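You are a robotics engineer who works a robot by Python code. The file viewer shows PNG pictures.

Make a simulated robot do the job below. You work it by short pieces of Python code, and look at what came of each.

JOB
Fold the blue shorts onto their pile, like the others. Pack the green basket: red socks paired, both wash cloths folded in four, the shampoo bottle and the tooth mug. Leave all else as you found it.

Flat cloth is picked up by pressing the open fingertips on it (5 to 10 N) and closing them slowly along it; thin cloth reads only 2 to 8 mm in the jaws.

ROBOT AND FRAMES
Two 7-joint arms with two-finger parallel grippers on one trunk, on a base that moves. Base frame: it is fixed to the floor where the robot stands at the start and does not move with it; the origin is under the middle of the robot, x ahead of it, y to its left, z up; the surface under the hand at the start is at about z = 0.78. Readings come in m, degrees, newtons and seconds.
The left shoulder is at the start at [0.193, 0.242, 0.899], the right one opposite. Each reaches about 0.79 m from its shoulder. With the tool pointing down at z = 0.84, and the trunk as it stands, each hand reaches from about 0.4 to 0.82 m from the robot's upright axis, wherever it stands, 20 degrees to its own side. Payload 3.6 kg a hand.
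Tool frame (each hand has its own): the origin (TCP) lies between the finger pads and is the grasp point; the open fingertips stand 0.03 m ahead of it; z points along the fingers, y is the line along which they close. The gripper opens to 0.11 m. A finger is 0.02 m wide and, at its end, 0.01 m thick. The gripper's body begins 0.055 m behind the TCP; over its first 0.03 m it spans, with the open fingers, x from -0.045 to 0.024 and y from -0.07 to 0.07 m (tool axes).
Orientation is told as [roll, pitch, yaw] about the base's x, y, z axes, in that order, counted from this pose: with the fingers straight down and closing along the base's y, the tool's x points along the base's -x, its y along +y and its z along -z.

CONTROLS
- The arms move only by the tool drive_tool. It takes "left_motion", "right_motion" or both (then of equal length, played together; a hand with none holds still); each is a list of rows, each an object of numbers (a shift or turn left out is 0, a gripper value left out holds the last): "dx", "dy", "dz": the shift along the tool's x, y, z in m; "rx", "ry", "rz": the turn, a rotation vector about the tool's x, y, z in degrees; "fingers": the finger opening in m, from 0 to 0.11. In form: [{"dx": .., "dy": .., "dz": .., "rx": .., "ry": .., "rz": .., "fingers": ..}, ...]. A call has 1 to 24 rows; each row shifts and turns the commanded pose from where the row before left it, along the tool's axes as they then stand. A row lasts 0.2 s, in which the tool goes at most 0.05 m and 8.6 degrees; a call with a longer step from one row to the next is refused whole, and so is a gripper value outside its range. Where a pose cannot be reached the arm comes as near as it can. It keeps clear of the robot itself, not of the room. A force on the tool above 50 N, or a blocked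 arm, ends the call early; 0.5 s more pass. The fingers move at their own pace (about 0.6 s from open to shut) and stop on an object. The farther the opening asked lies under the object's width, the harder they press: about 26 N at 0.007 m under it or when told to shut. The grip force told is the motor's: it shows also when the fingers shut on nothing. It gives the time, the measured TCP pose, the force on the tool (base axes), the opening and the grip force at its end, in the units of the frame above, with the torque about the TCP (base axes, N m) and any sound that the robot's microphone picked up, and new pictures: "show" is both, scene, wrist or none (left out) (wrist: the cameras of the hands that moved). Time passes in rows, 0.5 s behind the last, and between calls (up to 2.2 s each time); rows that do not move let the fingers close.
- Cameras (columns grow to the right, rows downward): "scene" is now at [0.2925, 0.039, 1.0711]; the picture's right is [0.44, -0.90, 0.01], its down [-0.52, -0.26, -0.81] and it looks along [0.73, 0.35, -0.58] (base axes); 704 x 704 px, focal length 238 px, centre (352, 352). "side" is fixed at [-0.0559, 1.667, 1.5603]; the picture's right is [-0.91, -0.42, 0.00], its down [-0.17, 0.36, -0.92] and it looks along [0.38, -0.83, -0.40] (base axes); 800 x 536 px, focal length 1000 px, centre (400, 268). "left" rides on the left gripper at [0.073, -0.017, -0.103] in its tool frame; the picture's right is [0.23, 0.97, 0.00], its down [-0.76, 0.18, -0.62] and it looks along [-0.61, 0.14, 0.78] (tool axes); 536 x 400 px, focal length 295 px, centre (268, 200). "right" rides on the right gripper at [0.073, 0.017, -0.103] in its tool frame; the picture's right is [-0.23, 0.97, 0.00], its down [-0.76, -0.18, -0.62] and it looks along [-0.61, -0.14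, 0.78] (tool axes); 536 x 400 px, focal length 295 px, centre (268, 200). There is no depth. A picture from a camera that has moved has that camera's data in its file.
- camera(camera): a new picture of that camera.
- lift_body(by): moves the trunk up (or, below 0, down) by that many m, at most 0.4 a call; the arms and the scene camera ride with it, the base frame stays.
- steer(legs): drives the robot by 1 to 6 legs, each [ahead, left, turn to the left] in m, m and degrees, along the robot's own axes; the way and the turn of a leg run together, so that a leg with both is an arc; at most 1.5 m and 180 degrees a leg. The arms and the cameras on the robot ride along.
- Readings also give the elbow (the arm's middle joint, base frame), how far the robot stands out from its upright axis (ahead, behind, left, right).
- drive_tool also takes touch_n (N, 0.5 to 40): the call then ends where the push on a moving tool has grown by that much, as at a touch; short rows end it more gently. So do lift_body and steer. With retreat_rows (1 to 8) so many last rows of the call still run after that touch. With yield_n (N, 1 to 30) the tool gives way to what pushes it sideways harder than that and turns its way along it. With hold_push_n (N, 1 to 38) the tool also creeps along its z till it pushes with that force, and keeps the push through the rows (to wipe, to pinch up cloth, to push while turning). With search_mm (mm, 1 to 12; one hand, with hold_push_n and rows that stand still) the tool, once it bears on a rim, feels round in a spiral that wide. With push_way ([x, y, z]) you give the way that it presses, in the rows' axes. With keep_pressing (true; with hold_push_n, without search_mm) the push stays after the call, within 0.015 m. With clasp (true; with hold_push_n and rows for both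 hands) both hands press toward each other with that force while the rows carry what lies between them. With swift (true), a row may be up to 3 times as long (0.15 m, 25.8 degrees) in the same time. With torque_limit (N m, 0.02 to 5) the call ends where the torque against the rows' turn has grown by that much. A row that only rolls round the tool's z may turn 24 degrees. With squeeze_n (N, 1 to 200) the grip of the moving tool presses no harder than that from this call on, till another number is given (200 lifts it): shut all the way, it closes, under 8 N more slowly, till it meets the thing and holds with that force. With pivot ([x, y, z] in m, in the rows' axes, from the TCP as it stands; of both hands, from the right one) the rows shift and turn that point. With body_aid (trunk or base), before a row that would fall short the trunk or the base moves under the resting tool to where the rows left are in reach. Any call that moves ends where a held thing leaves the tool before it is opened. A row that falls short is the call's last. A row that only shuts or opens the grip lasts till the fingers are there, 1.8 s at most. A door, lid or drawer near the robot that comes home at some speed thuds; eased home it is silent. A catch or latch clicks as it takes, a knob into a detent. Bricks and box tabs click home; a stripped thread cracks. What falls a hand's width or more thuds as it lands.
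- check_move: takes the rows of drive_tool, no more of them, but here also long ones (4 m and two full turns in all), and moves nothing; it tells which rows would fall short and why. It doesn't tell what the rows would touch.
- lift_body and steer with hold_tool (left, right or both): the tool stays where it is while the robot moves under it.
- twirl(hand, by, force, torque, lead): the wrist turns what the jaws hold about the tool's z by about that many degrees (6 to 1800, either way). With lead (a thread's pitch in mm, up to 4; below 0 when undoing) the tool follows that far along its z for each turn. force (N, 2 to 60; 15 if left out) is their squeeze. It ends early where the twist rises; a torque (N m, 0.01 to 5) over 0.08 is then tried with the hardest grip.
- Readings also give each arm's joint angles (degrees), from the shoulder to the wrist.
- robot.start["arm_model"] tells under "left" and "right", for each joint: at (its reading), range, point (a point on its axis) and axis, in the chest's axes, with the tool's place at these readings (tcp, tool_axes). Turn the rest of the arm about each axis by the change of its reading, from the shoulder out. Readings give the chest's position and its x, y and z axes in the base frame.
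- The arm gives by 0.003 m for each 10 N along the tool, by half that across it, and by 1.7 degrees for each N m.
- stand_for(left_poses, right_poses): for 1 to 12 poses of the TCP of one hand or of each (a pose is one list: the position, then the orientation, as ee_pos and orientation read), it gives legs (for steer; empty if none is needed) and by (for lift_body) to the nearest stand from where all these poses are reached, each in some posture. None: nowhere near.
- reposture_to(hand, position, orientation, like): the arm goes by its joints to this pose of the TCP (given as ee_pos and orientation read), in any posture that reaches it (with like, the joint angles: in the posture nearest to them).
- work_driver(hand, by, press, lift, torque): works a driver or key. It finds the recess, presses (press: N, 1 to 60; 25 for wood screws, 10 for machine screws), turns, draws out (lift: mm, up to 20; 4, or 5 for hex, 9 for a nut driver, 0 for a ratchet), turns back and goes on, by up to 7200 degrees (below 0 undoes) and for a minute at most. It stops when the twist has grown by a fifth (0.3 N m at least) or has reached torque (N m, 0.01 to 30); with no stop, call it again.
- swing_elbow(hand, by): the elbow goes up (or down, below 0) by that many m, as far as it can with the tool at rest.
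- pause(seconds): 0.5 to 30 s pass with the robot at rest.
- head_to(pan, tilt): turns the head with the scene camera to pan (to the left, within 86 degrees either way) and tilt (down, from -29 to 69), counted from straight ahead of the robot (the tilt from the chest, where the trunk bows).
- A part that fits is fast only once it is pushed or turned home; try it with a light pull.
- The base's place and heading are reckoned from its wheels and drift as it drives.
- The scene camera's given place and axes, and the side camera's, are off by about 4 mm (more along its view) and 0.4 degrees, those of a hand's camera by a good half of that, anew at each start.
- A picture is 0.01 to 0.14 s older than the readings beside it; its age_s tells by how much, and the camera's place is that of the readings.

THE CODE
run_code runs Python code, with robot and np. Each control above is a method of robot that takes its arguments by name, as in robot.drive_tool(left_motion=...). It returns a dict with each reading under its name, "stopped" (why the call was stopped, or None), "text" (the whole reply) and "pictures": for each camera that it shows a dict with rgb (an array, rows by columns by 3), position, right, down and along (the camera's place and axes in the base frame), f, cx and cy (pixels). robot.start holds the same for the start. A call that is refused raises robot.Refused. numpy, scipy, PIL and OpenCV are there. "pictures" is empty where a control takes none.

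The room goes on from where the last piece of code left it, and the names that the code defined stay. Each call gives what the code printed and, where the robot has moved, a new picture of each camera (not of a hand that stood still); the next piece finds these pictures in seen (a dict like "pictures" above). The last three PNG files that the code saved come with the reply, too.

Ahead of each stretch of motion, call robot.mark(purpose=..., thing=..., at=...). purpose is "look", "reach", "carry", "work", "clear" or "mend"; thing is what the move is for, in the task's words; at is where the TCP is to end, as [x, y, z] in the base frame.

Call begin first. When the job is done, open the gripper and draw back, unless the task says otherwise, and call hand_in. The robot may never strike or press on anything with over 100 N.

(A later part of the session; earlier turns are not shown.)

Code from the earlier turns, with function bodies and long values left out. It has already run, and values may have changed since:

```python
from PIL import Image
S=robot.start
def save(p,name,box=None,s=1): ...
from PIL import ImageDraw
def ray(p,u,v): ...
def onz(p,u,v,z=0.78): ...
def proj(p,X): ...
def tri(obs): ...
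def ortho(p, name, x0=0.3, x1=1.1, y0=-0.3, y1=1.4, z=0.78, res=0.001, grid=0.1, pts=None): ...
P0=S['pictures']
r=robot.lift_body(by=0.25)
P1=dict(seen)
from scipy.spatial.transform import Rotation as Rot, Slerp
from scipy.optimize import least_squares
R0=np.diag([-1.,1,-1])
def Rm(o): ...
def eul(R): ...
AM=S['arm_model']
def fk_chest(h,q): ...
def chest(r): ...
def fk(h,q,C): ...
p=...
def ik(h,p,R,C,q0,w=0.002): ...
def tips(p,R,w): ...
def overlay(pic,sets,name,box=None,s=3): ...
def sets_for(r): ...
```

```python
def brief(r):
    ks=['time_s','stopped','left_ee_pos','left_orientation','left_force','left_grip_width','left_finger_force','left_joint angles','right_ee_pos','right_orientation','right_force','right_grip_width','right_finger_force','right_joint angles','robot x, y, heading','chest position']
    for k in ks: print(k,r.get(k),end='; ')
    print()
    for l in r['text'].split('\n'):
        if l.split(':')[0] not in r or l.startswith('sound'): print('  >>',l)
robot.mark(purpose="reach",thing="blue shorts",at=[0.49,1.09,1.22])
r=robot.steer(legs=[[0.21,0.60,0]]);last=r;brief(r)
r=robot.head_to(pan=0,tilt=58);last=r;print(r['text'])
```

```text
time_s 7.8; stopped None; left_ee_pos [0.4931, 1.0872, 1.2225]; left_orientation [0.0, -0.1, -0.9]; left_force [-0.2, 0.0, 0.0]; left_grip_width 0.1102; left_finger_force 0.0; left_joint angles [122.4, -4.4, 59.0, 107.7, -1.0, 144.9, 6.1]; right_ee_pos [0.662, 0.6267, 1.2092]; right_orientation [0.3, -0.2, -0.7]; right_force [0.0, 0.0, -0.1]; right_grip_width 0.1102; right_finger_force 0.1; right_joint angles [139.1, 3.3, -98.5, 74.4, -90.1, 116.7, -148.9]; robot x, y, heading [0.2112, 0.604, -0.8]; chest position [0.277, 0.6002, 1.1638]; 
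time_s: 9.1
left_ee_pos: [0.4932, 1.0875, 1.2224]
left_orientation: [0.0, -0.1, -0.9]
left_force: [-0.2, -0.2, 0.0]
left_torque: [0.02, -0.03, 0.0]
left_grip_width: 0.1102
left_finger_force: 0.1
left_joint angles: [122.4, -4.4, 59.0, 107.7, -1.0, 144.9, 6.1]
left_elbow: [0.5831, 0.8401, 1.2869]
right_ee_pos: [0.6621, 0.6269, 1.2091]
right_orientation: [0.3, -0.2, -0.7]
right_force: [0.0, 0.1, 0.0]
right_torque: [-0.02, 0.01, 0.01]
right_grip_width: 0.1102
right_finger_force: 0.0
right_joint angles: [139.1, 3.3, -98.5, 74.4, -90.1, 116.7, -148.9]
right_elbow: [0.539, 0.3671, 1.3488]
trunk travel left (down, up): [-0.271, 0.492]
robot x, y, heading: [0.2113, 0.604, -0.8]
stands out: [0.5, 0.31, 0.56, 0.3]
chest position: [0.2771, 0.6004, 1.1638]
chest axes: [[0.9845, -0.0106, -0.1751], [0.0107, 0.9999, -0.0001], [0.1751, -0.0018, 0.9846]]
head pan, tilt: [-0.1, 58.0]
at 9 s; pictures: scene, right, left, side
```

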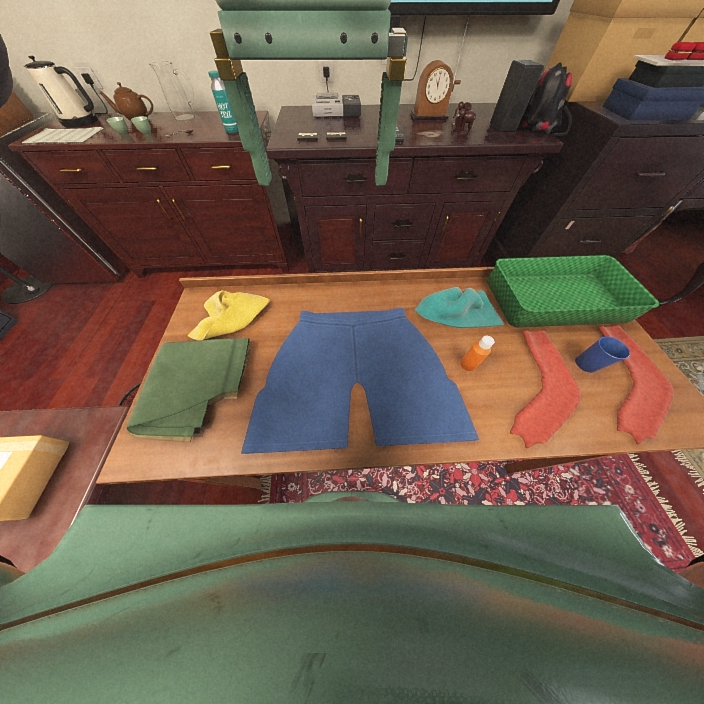

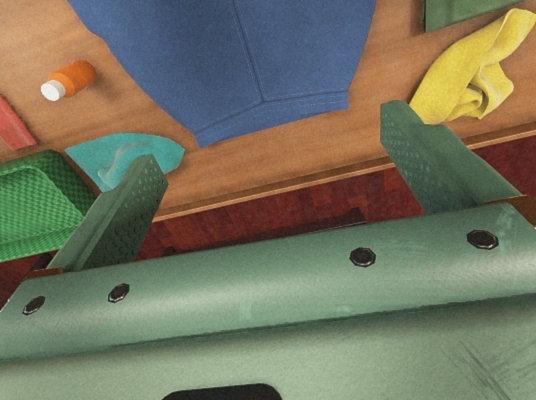

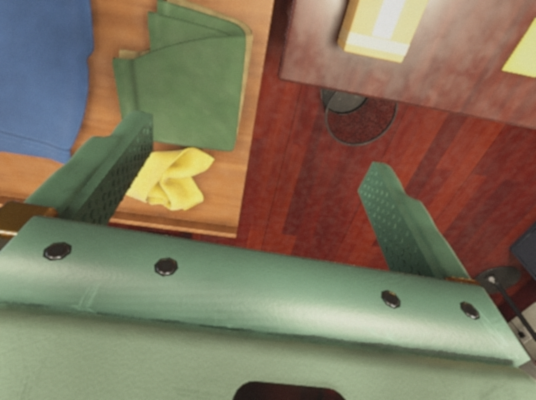

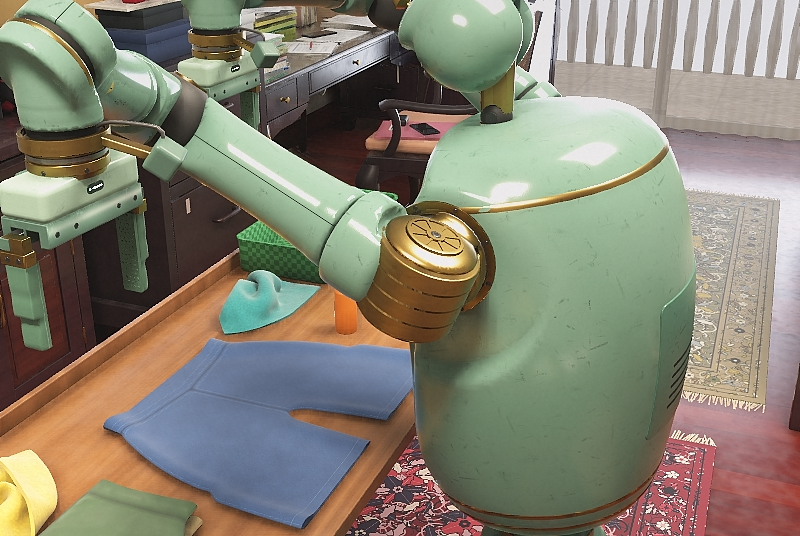

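```python
P2=dict(seen)
print({k:P2['scene'][k] for k in ['position','right','down','along']})
ortho(P2['scene'],'a.png',x0=0.38,x1=1.05,y0=-0.25,y1=1.15,res=0.001)
ortho(P2['left'],'b.png',x0=0.45,x1=1.0,y0=0.75,y1=1.15,res=0.0005,z=0.80,grid=0.05)
save(P2['scene'],'c.png',(100,270,300,470),5)
```

```text
{'position': array([0.3748, 0.5993, 1.3014]), 'right': array([-1.160e-02, -9.999e-01,  1.000e-04]), 'down': array([-0.848 ,  0.0098, -0.5299]), 'along': array([ 0.5299, -0.0063, -0.848 ])}
at 9 s; pictures: a.png, b.png, c.png
```

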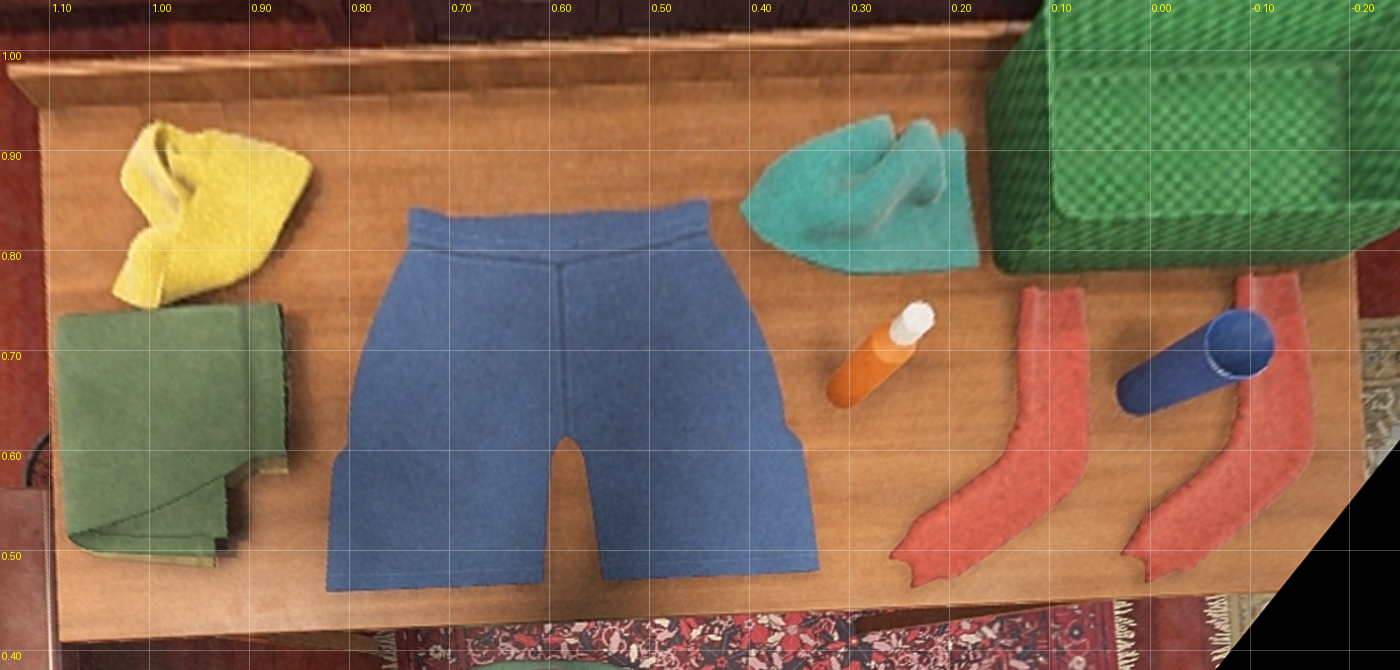

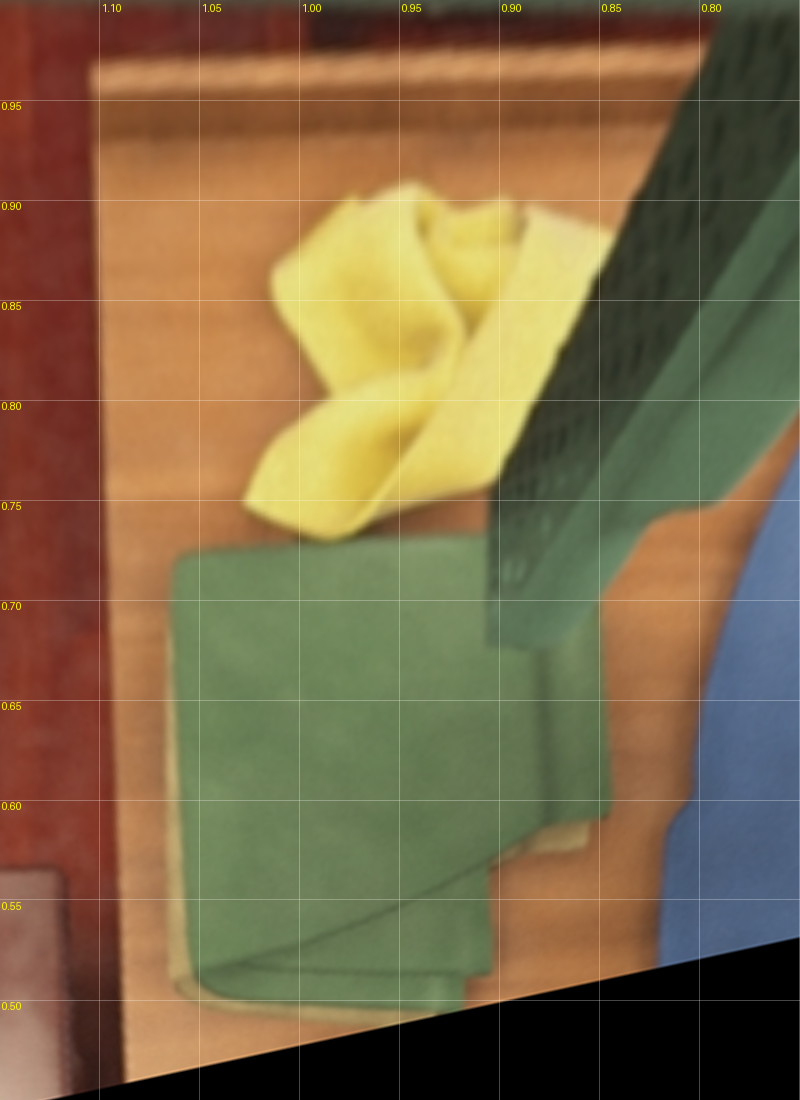

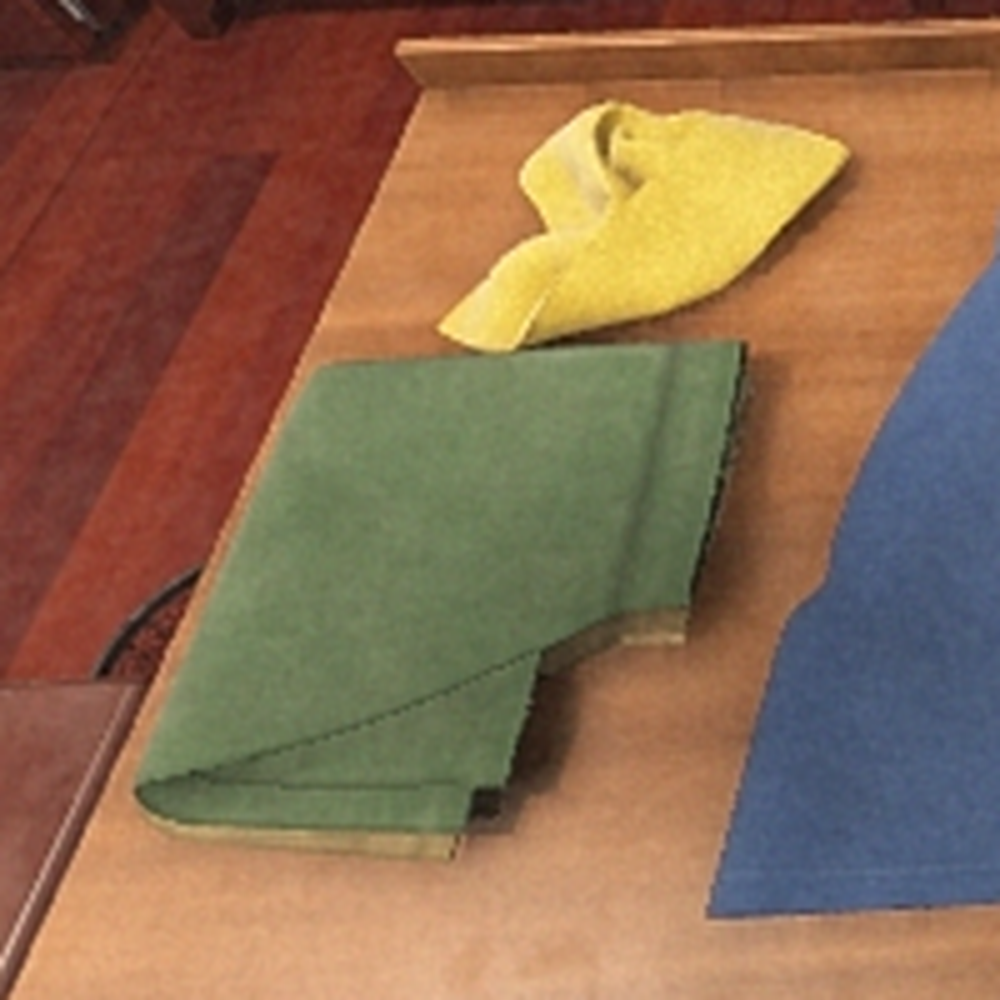

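```python
from scipy.interpolate import CubicSpline, PchipInterpolator
from scipy.spatial.transform import RotationSpline
def cur(h,r=None):
    r=r or last
    return np.array(r[h+'_ee_pos'],float),Rm(r[h+'_orientation'])
def asR(o): 
    o=np.asarray(o,float);return o if o.shape==(3,3) else Rm(o)
def rows_from(poses):
    out=[]
    for (p0,Ra,_),(p1,Rb,f) in zip(poses[:-1],poses[1:]):
        d=Ra.T@(np.asarray(p1)-np.asarray(p0));w=np.degrees(Rot.from_matrix(Ra.T@Rb).as_rotvec())
        row=dict(dx=float(d[0]),dy=float(d[1]),dz=float(d[2]),rx=float(w[0]),ry=float(w[1]),rz=float(w[2]))
        if f is not None: row['fingers']=float(np.clip(f,0,0.11))
        out.append(row)
    return out
def chk(L=None,R=None):
    kw={}
    for h,W in (('left',L),('right',R)):
        if W:
            p,Rr=cur(h);kw[h+'_motion']=rows_from([(p,Rr,None)]+[(np.array(w[0],float),asR(w[1]),None) for w in W])
    try: t=robot.check_move(**kw)['text']
    except Exception as e: t='REFUSED '+str(e)
    print(t);return t
def arc(p0,p1,h,n):
    p0=np.array(p0);p1=np.array(p1)
    return [p0+(p1-p0)*(1-np.cos(a))/2+np.array([0,0,h*np.sin(a)]) for a in np.linspace(0,np.pi,n)]
for name in 'AB':
  for tilt,pit in ((0,-15),(25,-20)):
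    near=arc([0.52,0.36,0.812],[0.505,0.81,0.83],0.17,7);far=arc([0.80,0.465,0.812],[0.795,0.73,0.83],0.10,7)
    N=[([0.55,0.4,1.0],[0,0,0])]+[(p,[-tilt*i/6,0,0]) for i,p in enumerate(near)]
    F=[([0.80,0.47,1.0],[0,pit,0])]+[(p,[-tilt*i/6,pit,0]) for i,p in enumerate(far)]
    print('---',name,tilt,pit)
    if name=='A': chk(L=N,R=F)
    else: chk(L=F,R=N)
print(Rm([-25,-20,0])[:,2])
```

```text
--- A 0 -15
left hand would fall short: row 1, 2, 3, 4, 5, 6, 7, 8 (row 1: joint 2, 6 at its end (1 is at the shoulder); short by 0.598 m and 1.0 degrees; another posture of the arm reaches the last pose; with body_aid the robot looks for a place from which the rows are in reach)
right hand would fall short: row 8 (row 8: joint 2 at its end (1 is at the shoulder); short by 0.016 m and 0.0 degrees; the last pose is in reach with the trunk moved by -0.1 m; with body_aid the robot looks for a place from which the rows are in reach)
--- A 25 -20
left hand would fall short: row 1, 2, 3, 4, 5, 6, 7, 8 (row 1: joint 2, 6 at its end (1 is at the shoulder); short by 0.598 m and 1.0 degrees; another posture of the arm reaches the last pose; with body_aid the robot looks for a place from which the rows are in reach)
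right hand would fall short: row 7, 8 (row 7: joint 2, 5 at its end (1 is at the shoulder); short by 0.038 m and 2.0 degrees; no clear posture reaches the last pose from here; it does with the base 0.071 m ahead and 0.071 to the left; with body_aid the robot looks for a place from which the rows are in reach)
--- B 0 -15
left hand would fall short: row 1, 2, 3, 4, 5, 6, 7, 8 (row 1: joint 2, 6 at its end (1 is at the shoulder); short by 0.6 m and 12.0 degrees; another posture of the arm reaches the last pose; with body_aid the robot looks for a place from which the rows are in reach)
right hand would fall short: row 3, 4, 5, 6, 7, 8 (row 3: joint 4 at its end (1 is at the shoulder); short by 0.012 m and 0.0 degrees; no clear posture reaches the last pose from here; it does with the base 0.071 m ahead and 0.071 to the left; it does with the tool turned by [11.0, 11.0, 0.0] degrees about the base axes; with body_aid the robot looks for a place from which the rows are in reach)
--- B 25 -20
left hand would fall short: row 1, 2, 3, 4, 5, 6, 7, 8 (row 1: joint 2, 6 at its end (1 is at the shoulder); short by 0.6 m and 17.0 degrees; another posture of the arm reaches the last pose; with body_aid the robot looks for a place from which the rows are in reach)
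right hand would fall short: row 3, 5, 6, 7, 8 (row 3: joint 4 at its end (1 is at the shoulder); short by 0.009 m and 0.0 degrees; no clear posture reaches the last pose from here; it does with the base 0.0 m ahead and 0.1 to the left; it does with the tool turned by [30.0, 0.0, 0.0] degrees about the base axes; with body_aid the robot looks for a place from which the rows are in reach)
[ 0.30997552 -0.42261826 -0.85165074]
at 9 s; pictures: scene, side
```

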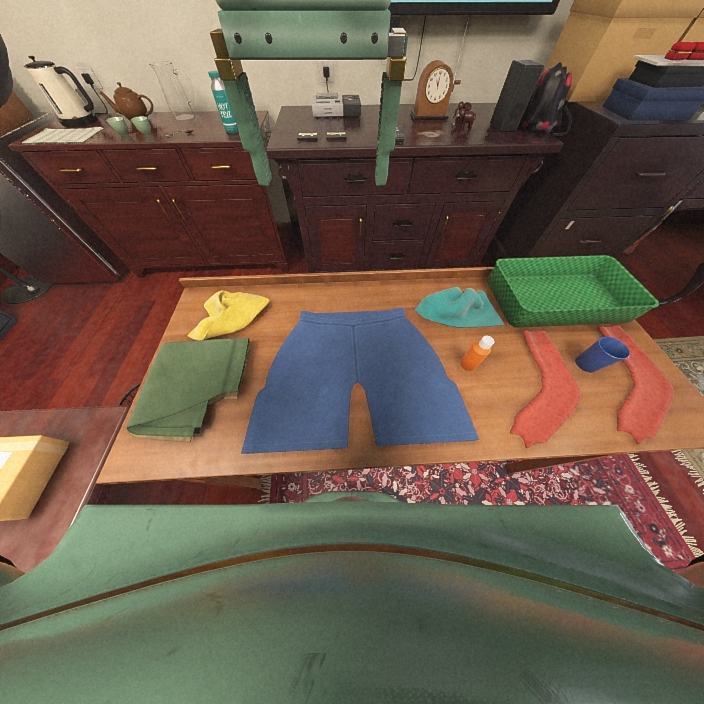

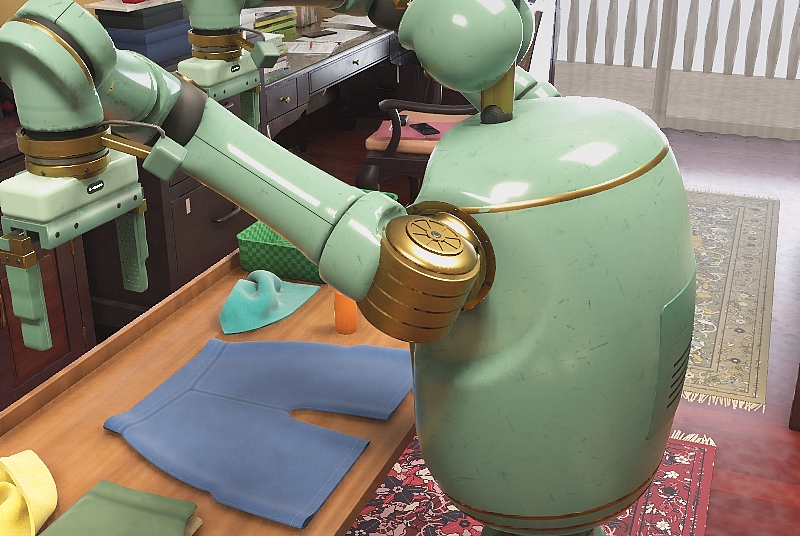

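```python
# refit the tool offset of the model from the three readings
def resid(r):
    for h in ['left','right']:
        p,R,pts=fk(h,r[h+'_joint angles'],chest(r));C=chest(r)
        print(h,(C[1].T@(np.array(r[h+'_ee_pos'])-p)).round(4),np.degrees(Rot.from_matrix(Rm(r[h+'_orientation'])@R.T).as_rotvec()).round(2),(np.array(r[h+'_elbow'])-pts[3]).round(4))
resid(S);resid(last)
rng=np.random.default_rng(0)
def sols(h,p,o,C,n=60):
    lo=np.array(AM[h]['range'])[:,0];hi=np.array(AM[h]['range'])[:,1];out=[]
    for i in range(n):
        q,e,a=ik(h,np.array(p),asR(o),C,rng.uniform(lo,hi),w=0.0002)
        if e<0.002 and a<1:
            out.append((np.min(np.minimum(q-lo,hi-q)),q,fk(h,q,C)[2][3]))
    out.sort(key=lambda t:-t[0]);return out
C=chest(last)
for h,p in (('left',[0.68,0.72,0.82]),('right',[0.68,0.48,0.82])):
    print(h)
    for m,q,e in sols(h,p,[0,0,0],C)[:16]: print(round(m),q.round(0),e.round(2))
```

```text
left [-0.0218  0.0003 -0.0013] [-0.05 -1.17 -0.01] [-0.0005 -0.0001 -0.0006]
right [-0.023  -0.0002  0.0022] [ 0.02 -1.17 -0.09] [-0.     -0.0006 -0.    ]
left [-0.0212  0.0002  0.0016] [-0.02 -1.16 -0.07] [-0.0225  0.0006  0.0011]
right [-0.0224  0.0004  0.0051] [-0.04 -1.2   0.09] [-0.0249  0.0008  0.0012]
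left
38 [  67.   32.  -75.  106.   99. -114.  107.] [0.55 0.98 1.01]
38 [  79.   34.  -90.  106.  100. -100.  105.] [0.58 0.99 1.05]
38 [  78.   34.  -89.  106.  100. -101.  105.] [0.58 0.99 1.05]
38 [  79.   34.  -90.  106.  100. -100.  105.] [0.58 0.99 1.05]
38 [ 82.  33. -94. 106. 100. -97. 105.] [0.58 0.99 1.07]
30 [  87.   33. -100.  106. -134.   91. -130.] [0.59 0.98 1.09]
26 [  83.   33.  -95.  106. -138.   96. -134.] [0.58 0.99 1.07]
24 [ 105.   27. -123.  106.  103.  -70.  100.] [0.61 0.96 1.16]
22 [  48.   23.  -50.  106.  100. -142.  112.] [0.51 0.94 0.93]
20 [ 108.   25. -127.  106.  104.  -65.   98.] [0.61 0.95 1.18]
17 [  74.   33.  -84.  106. -147.  106. -141.] [0.57 0.99 1.04]
10 [  42.   18.  -41.  106.  101. -154.  115.] [0.49 0.92 0.91]
9 [ 115.   18. -138.  106. -101.   53. -113.] [0.62 0.92 1.21]
7 [ 117.   17. -140.  106.  -99.   51. -113.] [0.62 0.91 1.22]
2 [ 43.  19. -44. 106. 156. 150. 170.] [0.5  0.92 0.92]
2 [  39.   15.  -37.  106.  104. -162.  118.] [0.48 0.9  0.9 ]
right
39 [ 81.  32. -92. 105. 100. -99. 104.] [0.57 0.21 1.06]
39 [  88.   31. -102.  105.  101.  -90.  103.] [0.59 0.22 1.09]
39 [  79.   32.  -90.  105.  100. -101.  104.] [0.57 0.21 1.05]
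39 [  62.   29.  -69.  105.   99. -120.  107.] [0.54 0.23 0.99]
38 [  58.   28.  -63.  105.   99. -126.  108.] [0.53 0.23 0.97]
35 [  96.   29. -112.  105. -124.   80. -125.] [0.6  0.23 1.12]
27 [ 103.   26. -120.  105. -116.   72. -121.] [0.6  0.24 1.15]
26 [  50.   23.  -53.  105.   99. -138.  110.] [0.51 0.25 0.94]
25 [  83.   32.  -94.  105. -139.   97. -135.] [0.58 0.22 1.07]
24 [  49.   23.  -52.  105.   99. -140.  111.] [0.51 0.26 0.94]
22 [ 106.   24. -125.  105. -113.   67. -119.] [0.61 0.25 1.17]
22 [ 106.   24. -125.  105. -112.   67. -119.] [0.61 0.25 1.17]
20 [ 108.   23. -127.  105. -110.   64. -118.] [0.61 0.25 1.18]
17 [ 110.   21. -130.  105. -107.   61. -117.] [0.61 0.26 1.19]
2 [  40.   13.  -37.  105.  103. -162.  117.] [0.48 0.3  0.9 ]
2 [ 120.   11. -145.  105.  113.  -43.   89.] [0.61 0.31 1.24]
at 9 s; pictures: none, as the robot has not moved
```

```python
def chest(r):
    c=np.array(r['chest position']);A=np.array(r['chest axes']).T
    return c,A
Cnow=chest(last)
def Cat(x,y,hd,C0=None,b0=None):
    # chest if the base stood at x,y,heading (with the 1.2 deg model offset)
    c,A=chest(last);b=last['robot x, y, heading']
    Rb=Rot.from_euler('z',b[2],degrees=True).as_matrix();Rn=Rot.from_euler('z',hd,degrees=True).as_matrix()
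    cl=Rb.T@(c-np.array([b[0],b[1],0]));Al=Rb.T@A
    Rc=Rot.from_euler('y',-1.17,degrees=True).as_matrix()
    cl=cl+np.array([-0.022,0,0.0]);Al=Rc@Al
    return Rn@cl+np.array([x,y,0]),Rn@Al
def ikm(h,p,R,C,q0):
    lo=np.array(AM[h]['range'])[:,0];hi=np.array(AM[h]['range'])[:,1]
    q0=np.clip(np.array(q0,float),lo+1.1,hi-1.1)
    def f(q):
        pp,RR,_=fk(h,q,C);m=np.minimum(q-lo,hi-q)
        return np.r_[(pp-p)*300,Rot.from_matrix(RR@R.T).as_rotvec()*60,np.maximum(0,30-m)*0.004,(q-q0)*0.0005]
    s=least_squares(f,q0,bounds=(lo+1,hi-1),max_nfev=50);q=s.x;e=f(q)
    return q,np.linalg.norm(e[:3])/300,np.degrees(np.linalg.norm(e[3:6])/60),np.min(np.minimum(q-lo,hi-q)),fk(h,q,C)[2]
B1=[80,32,-90,105,100,-100,105];B2=[96,29,-112,105,-124,80,-125]
def trace(h,W,C,q0,pr=True):
    q=q0
    for p,o in W:
        q,e,a,m,pts=ikm(h,np.array(p),asR(o),C,q)
        if pr: print(' ',np.round(p,2),np.round(o),'q',q.round(0),'err %.3f %.0f margin %.0f'%(e,a,m),'elbow',pts[3].round(2))
    return q
C=Cat(*last['robot x, y, heading'])
near=arc([0.52,0.36,0.812],[0.505,0.81,0.83],0.17,5);far=arc([0.80,0.465,0.812],[0.795,0.73,0.83],0.10,5)
N=[(p,[-25*i/4,0,0]) for i,p in enumerate(near)];F=[(p,[-25*i/4,-20,0]) for i,p in enumerate(far)]
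for b,q0 in (('B1',B1),('B2',B2)):
    print(b,'left near');trace('left',N,C,q0)
    print(b,'right far');trace('right',F,C,q0)
    print(b,'left far');trace('left',F,C,q0)
    print(b,'right near');trace('right',N,C,q0)
```

```text
B1 left near
  [0.52 0.36 0.81] [0. 0. 0.] q [  65.  -22.  -90.   74.   88. -105.  129.] err 0.024 7 margin 1 elbow [0.52 0.7  1.  ]
  [0.52 0.43 0.93] [-6.  0.  0.] q [  90.  -15.  -90.   93.  112. -106.  143.] err 0.000 0 margin 8 elbow [0.58 0.73 1.11]
  [0.51 0.58 0.99] [-12.   0.   0.] q [103.  17. -89. 130. 116. -94. 143.] err 0.000 0 margin 14 elbow [0.6  0.9  1.18]
  [0.51 0.74 0.95] [-19.   0.   0.] q [  43.   39.  -36.  143.  133. -142.  135.] err 0.017 4 margin 1 elbow [0.46 1.02 0.96]
  [0.5  0.81 0.83] [-25.   0.   0.] q [  -4.   34.   -4.  139.  101. -125.   82.] err 0.000 0 margin 5 elbow [0.26 1.02 0.9 ]
B1 right far
  [0.8  0.46 0.81] [  0. -20.   0.] q [ 77.  27. -87.  84.  76. -84.  86.] err 0.000 0 margin 50 elbow [0.56 0.24 1.05]
  [0.8  0.5  0.89] [ -6. -20.   0.] q [  86.   20.  -88.   85.   88. -101.   99.] err 0.000 0 margin 43 elbow [0.59 0.28 1.09]
  [0.8  0.6  0.92] [-12. -20.   0.] q [  92.    0.  -90.   69.   96. -112.  107.] err 0.000 0 margin 23 elbow [0.6  0.38 1.11]
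  [0.8  0.69 0.9 ] [-19. -20.   0.] q [  88.  -22.  -90.   40.   89. -110.  102.] err 0.008 2 margin 1 elbow [0.57 0.5  1.1 ]
  [0.8  0.73 0.83] [-25. -20.   0.] q [  79.  -22.  -90.   42.   75. -103.  102.] err 0.041 11 margin 1 elbow [0.55 0.5  1.06]
B1 left far
  [0.8  0.46 0.81] [  0. -20.   0.] q [ 79. -22. -90.  33.  76. -79.  85.] err 0.006 1 margin 1 elbow [0.56 0.7  1.06]
  [0.8  0.5  0.89] [ -6. -20.   0.] q [ 86.  -6. -87.  60.  85. -87.  94.] err 0.000 0 margin 17 elbow [0.6  0.78 1.09]
  [0.8  0.6  0.92] [-12. -20.   0.] q [ 87.  16. -83.  84.  89. -86.  93.] err 0.000 0 margin 39 elbow [0.6  0.89 1.09]
  [0.8  0.69 0.9 ] [-19. -20.   0.] q [ 80.  33. -79.  93.  88. -76.  79.] err 0.000 0 margin 51 elbow [0.56 0.98 1.07]
  [0.8  0.73 0.83] [-25. -20.   0.] q [ 70.  38. -77.  88.  86. -61.  60.] err 0.000 0 margin 56 elbow [0.53 1.01 1.03]
B1 right near
  [0.52 0.36 0.81] [0. 0. 0.] q [ 70.  63. -95. 137.  85. -94. 106.] err 0.000 0 margin 7 elbow [0.43 0.09 1.07]
  [0.52 0.43 0.93] [-6.  0.  0.] q [  95.   44.  -94.  143.  122. -116.  137.] err 0.001 0 margin 1 elbow [0.53 0.16 1.14]
  [0.51 0.58 0.99] [-12.   0.   0.] q [ 118.    5. -100.  121.  138. -103.  143.] err 0.000 0 margin 23 elbow [0.59 0.36 1.25]
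  [0.51 0.74 0.95] [-19.   0.   0.] q [  92.  -22.  -90.   86.  139. -136.  160.] err 0.012 3 margin 1 elbow [0.57 0.5  1.12]
  [0.5  0.81 0.83] [-25.   0.   0.] q [  66.  -22.  -90.   78.  108. -134.  148.] err 0.055 15 margin 1 elbow [0.52 0.5  1.  ]
B2 left near
  [0.52 0.36 0.81] [0. 0. 0.] q [  65.  -22.  -90.   74. -158.  105. -118.] err 0.024 7 margin 1 elbow [0.52 0.7  1.  ]
  [0.52 0.43 0.93] [-6.  0.  0.] q [  90.  -15.  -89.   93. -136.  107. -105.] err 0.000 0 margin 8 elbow [0.58 0.73 1.11]
  [0.51 0.58 0.99] [-12.   0.   0.] q [  93.   16.  -80.  130. -130.  108. -100.] err 0.000 0 margin 14 elbow [0.6  0.9  1.12]
  [0.51 0.74 0.95] [-19.   0.   0.] q [  52.   47.  -46.  143. -142.  124. -141.] err 0.016 4 margin 1 elbow [0.47 1.05 1.  ]
  [0.5  0.81 0.83] [-25.   0.   0.] q [  19.   69.  -41.  139. -135.   77. -145.] err 0.000 0 margin 5 elbow [0.34 1.13 1.04]
B2 right far
  [0.8  0.46 0.81] [  0. -20.   0.] q [  93.   24. -112.   84. -133.   67. -127.] err 0.000 0 margin 31 elbow [0.58 0.25 1.11]
  [0.8  0.5  0.89] [ -6. -20.   0.] q [ 102.   17. -111.   85. -131.   81. -128.] err 0.000 0 margin 33 elbow [0.6  0.29 1.16]
  [0.8  0.6  0.92] [-12. -20.   0.] q [ 102.   -1. -106.   69. -135.   97. -134.] err 0.000 0 margin 22 elbow [0.6  0.39 1.16]
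  [0.8  0.69 0.9 ] [-19. -20.   0.] q [  88.  -22.  -90.   40. -162.  110. -149.] err 0.008 2 margin 1 elbow [0.57 0.5  1.1 ]
  [0.8  0.73 0.83] [-25. -20.   0.] q [  81.  -22.  -95.   42. -163.  101. -140.] err 0.041 11 margin 1 elbow [0.56 0.5  1.07]
B2 left far
  [0.8  0.46 0.81] [  0. -20.   0.] q [  79.  -22.  -90.   33. -148.   79. -139.] err 0.006 1 margin 1 elbow [0.56 0.7  1.06]
  [0.8  0.5  0.89] [ -6. -20.   0.] q [  91.   -6.  -96.   60. -135.   81. -132.] err 0.000 0 margin 17 elbow [0.6  0.78 1.11]
  [0.8  0.6  0.92] [-12. -20.   0.] q [  93.   16.  -92.   84. -133.   79. -132.] err 0.000 0 margin 31 elbow [0.6  0.9  1.12]
  [0.8  0.69 0.9 ] [-19. -20.   0.] q [  87.   34.  -89.   93. -128.   69. -139.] err 0.000 0 margin 33 elbow [0.57 0.99 1.1 ]
  [0.8  0.73 0.83] [-25. -20.   0.] q [  86.   39.  -99.   88. -113.   46. -143.] err 0.000 0 margin 29 elbow [0.55 1.01 1.09]
B2 right near
  [0.52 0.36 0.81] [0. 0. 0.] q [  92.   59. -120.  137. -145.   82. -120.] err 0.000 0 margin 7 elbow [0.47 0.1  1.12]
  [0.52 0.43 0.93] [-6.  0.  0.] q [ 108.   43. -107.  143. -127.  102. -112.] err 0.001 0 margin 1 elbow [0.54 0.16 1.18]
  [0.51 0.58 0.99] [-12.   0.   0.] q [ 110.    6.  -94.  121. -116.  115. -105.] err 0.000 0 margin 23 elbow [0.6  0.35 1.21]
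  [0.51 0.74 0.95] [-19.   0.   0.] q [  92.  -22.  -90.   86. -143.  136. -123.] err 0.012 3 margin 1 elbow [0.57 0.5  1.12]
  [0.5  0.81 0.83] [-25.   0.   0.] q [  69.  -22.  -92.   78. -163.  129. -127.] err 0.055 15 margin 1 elbow [0.53 0.5  1.02]
at 9 s; pictures: none, as the robot has not moved
```

```python
C=Cat(0.22,0.6,0)
for h,sg in (('left',1),('right',-1)):
    for b,q0 in (('B1',B1),('B2',B2)):
        p=np.array([0.68,0.6+sg*0.1,0.82])
        line=''
        for o in ([0,0,-120],[0,0,-90],[0,0,-45],[0,0,0],[0,0,45],[0,0,90],[0,0,120],[45,0,0],[-45,0,0],[0,35,0],[0,-45,0],[35,0,90],[-35,0,90],[35,0,-90],[-35,0,-90]):
            q=q0
            for t in (0,0.33,0.66,1): q,e,a,m,pts=ikm(h,p,Rm(np.array(o)*t),C,q)
            line+='%s:%s '%(o,('%d'%m if e<0.003 and a<2 else 'X'))
        print(h,b,line)
print(tri([(P2['left'],280,78),(P2['scene'],127,406)]))
for u,v in [(127,406),(85,500),(0,410)]: print(onz(P2['scene'],u,v,0.75))
```

```text
left B1 [0, 0, -120]:43 [0, 0, -90]:43 [0, 0, -45]:43 [0, 0, 0]:43 [0, 0, 45]:27 [0, 0, 90]:1 [0, 0, 120]:X [45, 0, 0]:22 [-45, 0, 0]:43 [0, 35, 0]:22 [0, -45, 0]:23 [35, 0, 90]:6 [-35, 0, 90]:22 [35, 0, -90]:24 [-35, 0, -90]:23 
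left B2 [0, 0, -120]:X [0, 0, -90]:X [0, 0, -45]:7 [0, 0, 0]:35 [0, 0, 45]:35 [0, 0, 90]:29 [0, 0, 120]:29 [45, 0, 0]:19 [-45, 0, 0]:14 [0, 35, 0]:3 [0, -45, 0]:X [35, 0, 90]:37 [-35, 0, 90]:1 [35, 0, -90]:1 [-35, 0, -90]:X 
right B1 [0, 0, -120]:X [0, 0, -90]:1 [0, 0, -45]:26 [0, 0, 0]:43 [0, 0, 45]:43 [0, 0, 90]:43 [0, 0, 120]:43 [45, 0, 0]:43 [-45, 0, 0]:21 [0, 35, 0]:23 [0, -45, 0]:23 [35, 0, 90]:23 [-35, 0, 90]:24 [35, 0, -90]:22 [-35, 0, -90]:6 
right B2 [0, 0, -120]:29 [0, 0, -90]:29 [0, 0, -45]:35 [0, 0, 0]:35 [0, 0, 45]:7 [0, 0, 90]:X [0, 0, 120]:X [45, 0, 0]:16 [-45, 0, 0]:19 [0, 35, 0]:4 [0, -45, 0]:X [35, 0, 90]:X [-35, 0, 90]:1 [35, 0, -90]:1 [-35, 0, -90]:37 
(array([0.57272819, 1.12598999, 0.7595571 ]), [array([ 0.4, -1.5]), array([ 0.4, -1.2])])
[0.57333539 1.13486153 0.75      ]
[0.38230164 1.12411271 0.75      ]
[0.56697113 1.43087264 0.75      ]
at 9 s; pictures: none, as the robot has not moved
```

```python
def plan(paths,vmax=0.04,wmax=7.5,ease=True,nmin=2):
    # paths: {hand:[(pos,ori,fingers or None),...]} all of equal length; start pose is prepended
    K=len(next(iter(paths.values())))+1;D={}
    for h,W in paths.items():
        p,R=cur(h);P=[p];Rs=[R];F=[CMDF[h]]
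        for w in W:
            P.append(np.array(w[0],float) if w[0] is not None else P[-1]);Rs.append(asR(w[1]) if w[1] is not None else Rs[-1]);F.append(w[2] if len(w)>2 and w[2] is not None else F[-1])
        D[h]=(np.array(P),Rot.from_matrix(np.array(Rs)),np.array(F))
    seg=np.full(K-1,0.15)
    for P,Rs,F in D.values():
        seg=np.maximum(seg,np.linalg.norm(np.diff(P,axis=0),axis=1)/vmax)
        seg=np.maximum(seg,np.degrees((Rs[:-1].inv()*Rs[1:]).magnitude())/wmax)
    T=np.r_[0,np.cumsum(seg)]
    n=max(nmin,int(np.ceil(T[-1]))+(1 if ease else 0))
    while True:
        w=np.ones(n)
        if ease and n>=4: w[0]=0.55;w[-1]=0.4;w[-2]=0.8
        ts=np.r_[0,np.cumsum(w)]/w.sum()*T[-1];ts[-1]=T[-1];out={};ok=True
        for h,(P,Rs,F) in D.items():
            pp=PchipInterpolator(T,P)(ts) if K>2 else P[0]+np.outer(ts/T[-1],P[1]-P[0])
            rr=Slerp(T,Rs)(ts).as_matrix();ff=np.interp(ts,T,F)
            fl=[];lastf=F[0]
            for i,f in enumerate(ff):
                if abs(f-lastf)>=0.004 or (i==n and abs(f-lastf)>1e-6): fl.append(f);lastf=f
                else: fl.append(None)
            rows=rows_from(list(zip(pp,rr,fl)))
            for r_ in rows:
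                if np.linalg.norm([r_['dx'],r_['dy'],r_['dz']])>min(0.049,vmax*1.25) or np.linalg.norm([r_['rx'],r_['ry'],r_['rz']])>8.5: ok=False
            out[h]=rows
        if ok: return out,{h:D[h][2][-1] for h in D}
        n+=1
CMDF={'left':0.11,'right':0.11}
def short(r,hs=('left','right')):
    s='t=%.1f stop=%s '%(r['time_s'],r['stopped'])
    for h in hs: s+='\n  %s p=%s o=%s F=%s w=%.4f gf=%s q=%s'%(h,r[h+'_ee_pos'],r[h+'_orientation'],r[h+'_force'],r[h+'_grip_width'],r[h+'_finger_force'],np.round(r[h+'_joint angles']).astype(int).tolist())
    print(s)
    for l in r['text'].split('\n'):
        if l.split(':')[0] not in r or 'sound' in l: print('  >>',l)
def go(L=None,R=None,vmax=0.04,wmax=7.5,ease=True,check=True,dry=False,hold=0,**kw):
    global last
    paths={h:W for h,W in (('left',L),('right',R)) if W}
    rows,ff=plan(paths,vmax,wmax,ease)
    for h in rows: rows[h]+=[{'dx':0.0} for _ in range(hold)]
    n=len(next(iter(rows.values())))
    if check or dry:
        if n<=24: t=robot.check_move(**{h+'_motion':v for h,v in rows.items()})['text']
        else:
            t=robot.check_move(**{h+'_motion':rows_from([(*cur(h),None)]+dense(h,rows[h],int(np.ceil(n/24)))) for h in rows})['text']
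        if dry or 'fall short' in t and 'no row' not in t.lower():
            print('CHECK n=%d:'%n,t)
            if dry or check is True: return None
    k=int(np.ceil(n/24));m=int(np.ceil(n/k))
    for i in range(0,n,m):
        last=robot.drive_tool(**{h+'_motion':v[i:i+m] for h,v in rows.items()},**kw)
        if last['stopped']: break
    CMDF.update(ff);short(last,list(rows));return last
def dense(h,rows,k):
    p,R=cur(h);out=[]
    for i,r_ in enumerate(rows):
        p=p+R@np.array([r_.get(a,0) for a in('dx','dy','dz')]);R=R@Rot.from_rotvec([r_.get(a,0) for a in('rx','ry','rz')],degrees=True).as_matrix()
        if (i+1)%k==0 or i==len(rows)-1: out.append((p,R,None))
    return out
def drive_to(x,y,hd,**kw):
    global last
    b=last['robot x, y, heading'];a=np.radians(b[2]);th=np.radians(hd-b[2])
    d=np.array([[np.cos(a),np.sin(a)],[-np.sin(a),np.cos(a)]])@np.array([x-b[0],y-b[1]])
    if abs(th)>1e-3:
        V=np.array([[np.sin(th),-(1-np.cos(th))],[1-np.cos(th),np.sin(th)]])/th;d=np.linalg.solve(V,d)
    last=robot.steer(legs=[[float(d[0]),float(d[1]),float(np.degrees(th))]],**kw);short(last);print('  base',last['robot x, y, heading']);return last
C=Cat(0.21,0.55,-10)
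trace('left',[([0.77,0.50,1.02],[0,-8,0]),([0.795,0.47,0.812],[0,-8,0]),([0.795,0.59,0.94],[-12,-8,0])],C,B1)
trace('right',[([0.56,0.34,1.0],[0,0,0]),([0.53,0.37,0.812],[0,0,0]),([0.53,0.44,0.93],[-6,0,0]),([0.525,0.58,1.0],[-12,0,0])],C,B1)
C=Cat(0.21,0.78,3)
trace('left',[([0.795,0.59,0.94],[-12,-8,0]),([0.79,0.73,0.83],[-30,-8,0])],C,B1)
trace('right',[([0.525,0.58,1.0],[-12,0,0]),([0.52,0.74,0.95],[-20,0,0]),([0.515,0.81,0.83],[-30,0,0])],C,B1)
```

```text
[0.77 0.5  1.02] [ 0 -8  0] q [ 101.   15.  -83.   81.  122. -117.  115.] err 0.000 0 margin 38 elbow [0.65 0.77 1.17]
  [0.8  0.47 0.81] [ 0 -8  0] q [ 82.   4. -90.  58.  95. -90.  94.] err 0.000 0 margin 27 elbow [0.62 0.71 1.06]
  [0.8  0.59 0.94] [-12  -8   0] q [ 86.  35. -75.  92. 106. -99.  94.] err 0.000 0 margin 52 elbow [0.62 0.88 1.1 ]
  [0.56 0.34 1.  ] [0 0 0] q [ 103.   42.  -87.  128.  132. -113.  114.] err 0.000 0 margin 16 elbow [0.46 0.07 1.18]
  [0.53 0.37 0.81] [0 0 0] q [  75.   37.  -97.  125.   93. -101.  113.] err 0.000 0 margin 19 elbow [0.46 0.09 1.05]
  [0.53 0.44 0.93] [-6  0  0] q [  97.   19.  -96.  126.  121. -112.  134.] err 0.000 0 margin 18 elbow [0.54 0.17 1.14]
  [0.52 0.58 1.  ] [-12   0   0] q [ 110.  -11.  -92.  101.  141. -118.  142.] err 0.000 0 margin 12 elbow [0.56 0.33 1.21]
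  [0.8  0.59 0.94] [-12  -8   0] q [ 95. -22. -90.  39. 107. -79.  80.] err 0.026 6 margin 1 elbow [0.56 0.89 1.13]
  [0.79 0.73 0.83] [-30  -8   0] q [ 80.   4. -88.  59. 104. -61.  61.] err 0.000 0 margin 27 elbow [0.57 1.03 1.05]
  [0.52 0.58 1.  ] [-12   0   0] q [ 108.   50.  -92.  143.  144. -126.  141.] err 0.007 2 margin 1 elbow [0.54 0.33 1.19]
  [0.52 0.74 0.95] [-20   0   0] q [ 118.    5. -111.  122.  136. -100.  144.] err 0.000 0 margin 22 elbow [0.61 0.56 1.25]
  [0.52 0.81 0.83] [-30   0   0] q [  93.  -13. -115.   94.  131. -116.  151.] err 0.000 0 margin 10 elbow [0.6  0.65 1.11]
at 9 s; pictures: none, as the robot has not moved
```

```python
C=Cat(0.22,0.55,-1)
qL=trace('left',[([0.76,0.54,1.03],[0,-10,0]),([0.795,0.47,0.812],[0,-10,0]),([0.795,0.49,0.89],[-10,-10,0])],C,B1)
qR=trace('right',[([0.55,0.31,1.03],[0,0,0]),([0.53,0.37,0.812],[0,0,0]),([0.53,0.47,0.98],[-10,0,0])],C,B1)
qL=ikm('left',np.array([0.76,0.54,1.03]),Rm([0,-10,0]),C,B1)[0];qR=ikm('right',np.array([0.55,0.31,1.03]),Rm([0,0,0]),C,B1)[0]
robot.mark(purpose="reach",thing="blue shorts",at=[0.55,0.31,1.03])
drive_to(0.22,0.55,-0.8)
last=robot.reposture_to(hand='right',position=[0.55,0.31,1.03],orientation=[0,0,0],like=[float(x) for x in qR]);short(last)
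robot.mark(purpose="reach",thing="blue shorts",at=[0.76,0.54,1.03])
last=robot.reposture_to(hand='left',position=[0.76,0.54,1.03],orientation=[0,-10,0],like=[float(x) for x in qL]);short(last)
```

```text
[0.76 0.54 1.03] [  0 -10   0] q [ 103.    9.  -83.   82.  121. -116.  111.] err 0.000 0 margin 32 elbow [0.62 0.81 1.18]
  [0.8  0.47 0.81] [  0 -10   0] q [ 81. -11. -91.  44.  92. -88.  86.] err 0.000 0 margin 12 elbow [0.59 0.69 1.06]
  [0.8  0.49 0.89] [-10 -10   0] q [ 88.   3. -88.  67.  99. -87.  90.] err 0.000 0 margin 26 elbow [0.61 0.77 1.1 ]
  [0.55 0.31 1.03] [0 0 0] q [ 121.   63.  -98.  141.  139. -109.  111.] err 0.000 0 margin 3 elbow [0.45 0.04 1.22]
  [0.53 0.37 0.81] [0 0 0] q [  82.   47. -108.  135.   86.  -92.  120.] err 0.000 0 margin 9 elbow [0.52 0.09 1.08]
  [0.53 0.47 0.98] [-10   0   0] q [ 116.   18. -102.  131.  132. -102.  140.] err 0.000 0 margin 13 elbow [0.59 0.23 1.24]
t=10.6 stop=None 
  left p=[0.5029, 1.0342, 1.2221] o=[-0.1, -0.1, -1.0] F=[-0.1, -0.1, -0.2] w=0.1102 gf=0.0 q=[122, -4, 59, 108, -1, 145, 6]
  right p=[0.6711, 0.5736, 1.2091] o=[0.2, -0.2, -0.8] F=[-0.1, 0.1, -0.1] w=0.1102 gf=0.0 q=[139, 3, -98, 74, -90, 117, -149]
  base [0.2218, 0.5461, -0.6]
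t=16.1 stop=None 
  left p=[0.5032, 1.0334, 1.2224] o=[0.0, -0.1, -1.0] F=[0.0, -0.2, -0.1] w=0.1102 gf=0.0 q=[122, -4, 59, 108, -1, 145, 6]
  right p=[0.5501, 0.31, 1.0302] o=[0.0, 0.2, 0.0] F=[-0.1, 0.2, -0.3] w=0.1102 gf=0.1 q=[123, 63, -100, 141, 139, -108, 111]
t=24.3 stop=None 
  left p=[0.7598, 0.5403, 1.0295] o=[-0.1, -10.1, 0.0] F=[0.2, 0.3, 0.0] w=0.1102 gf=0.0 q=[105, 10, -86, 83, 121, -113, 111]
  right p=[0.5502, 0.31, 1.0301] o=[0.0, 0.2, 0.0] F=[-0.1, 0.0, -0.1] w=0.1102 gf=0.1 q=[122, 63, -98, 141, 139, -109, 111]
at 24 s; pictures: scene, right, left, side
```

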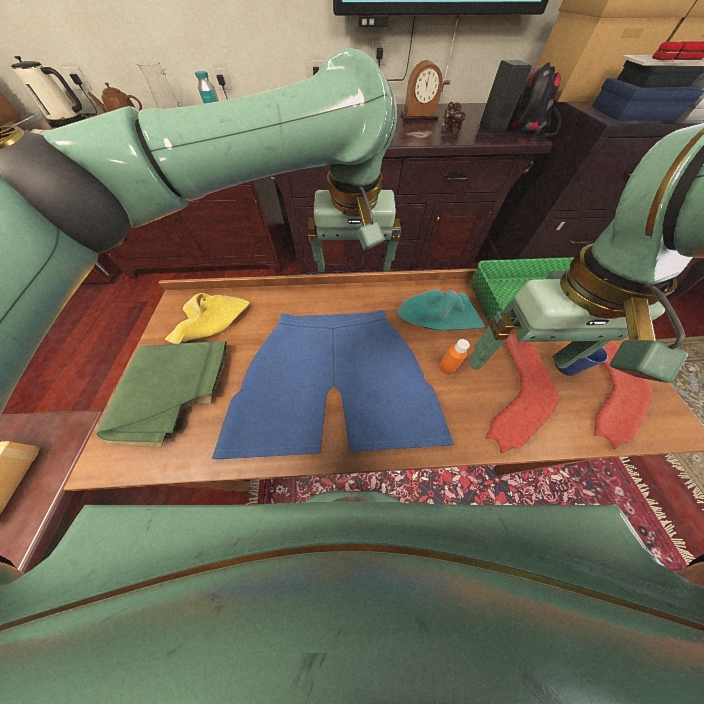

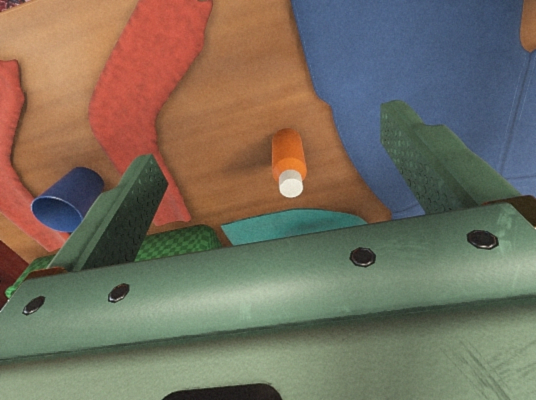

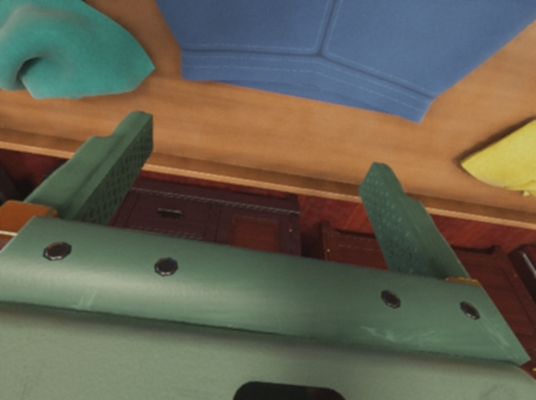

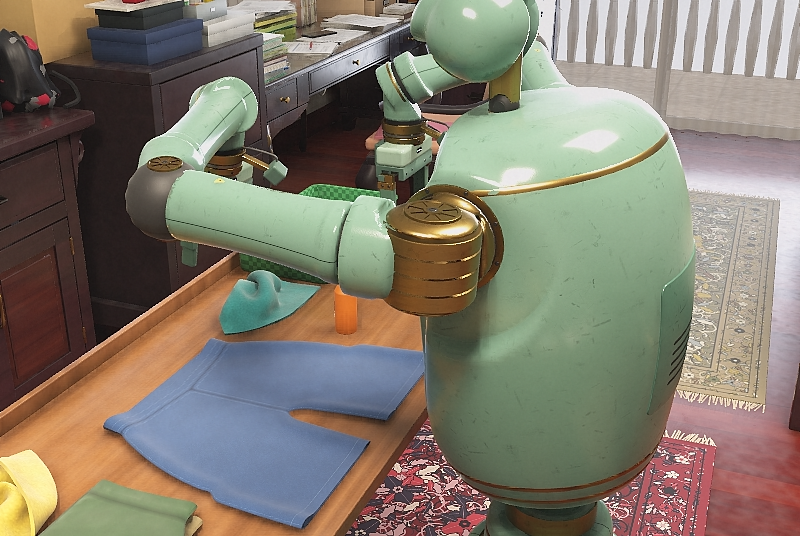

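```python
P3=dict(seen)
def multi(pics,name,**kw):
    ims=[ortho(p,None,**kw) for p in pics]
    W=sum(i.width for i in ims);out=Image.new('RGB',(W,ims[0].height));x=0
    for i in ims: out.paste(i,(x,0));x+=i.width
    out.save(name)
multi([P3['scene'],P3['left'],P3['right']],'a.png',x0=0.42,x1=0.92,y0=0.27,y1=0.62,res=0.0007,grid=0.05,z=0.785)
print(tri([(P3['left'],182,77),(P3['side'],212,339),(P3['scene'],385,311)]))
print(tri([(P3['left'],420,122),(P3['side'],104,426),(P3['scene'],281,314)]))
print(tri([(P3['left'],320,55),(P3['side'],193,390),(P3['scene'],333,329)]))
```

```text
(array([0.85021026, 0.44500189, 0.78399965]), [array([-1.2, -3.9]), array([-0.4,  0.9]), array([-0.2, -1.5])])
(array([0.8328319 , 0.7392953 , 0.79100174]), [array([-0. , -3.1]), array([-1.5, -0.7]), array([-0.2, -0.5])])
(array([0.7874969 , 0.59227692, 0.7813441 ]), [array([-0.1, -6. ]), array([-2.2, -0. ]), array([-0. , -1.1])])
at 24 s; pictures: a.png
```

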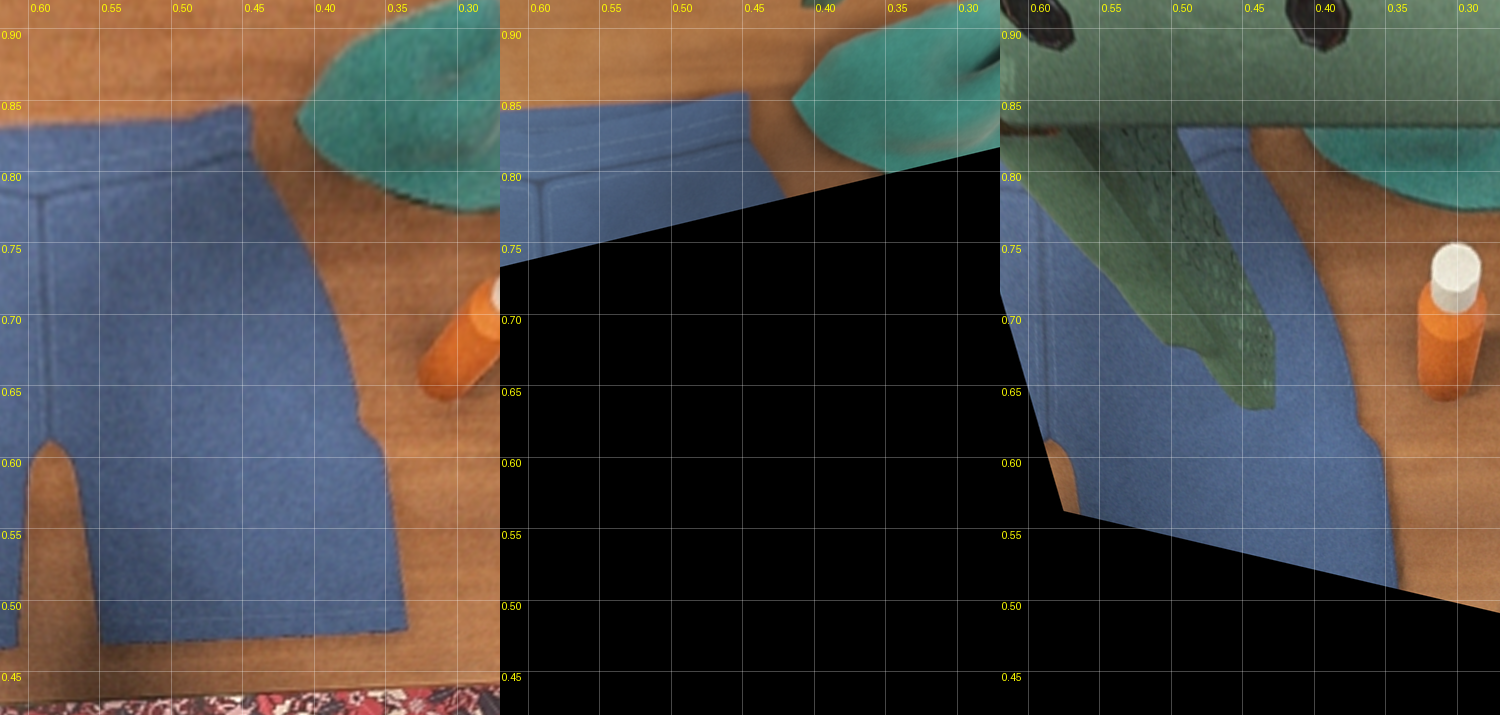

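```python
robot.mark(purpose="reach",thing="blue shorts",at=[0.803,0.482,0.815])
r=go(L=[([0.80,0.485,0.89],[0,-10,2],0.055),([0.802,0.482,0.83],[0,-10,2],0.05)],R=[([0.527,0.376,0.89],[0,0,4],0.055),([0.525,0.381,0.83],[0,0,4],0.05)],check='warn' if False else True)
```

```text
CHECK n=7: right hand would fall short: row 2, 3 (row 2: joint 4 at its end (1 is at the shoulder); short by 0.01 m and 0.0 degrees; another posture of the arm reaches the last pose; with body_aid the robot looks for a place from which the rows are in reach)
at 24 s; pictures: scene, side
```

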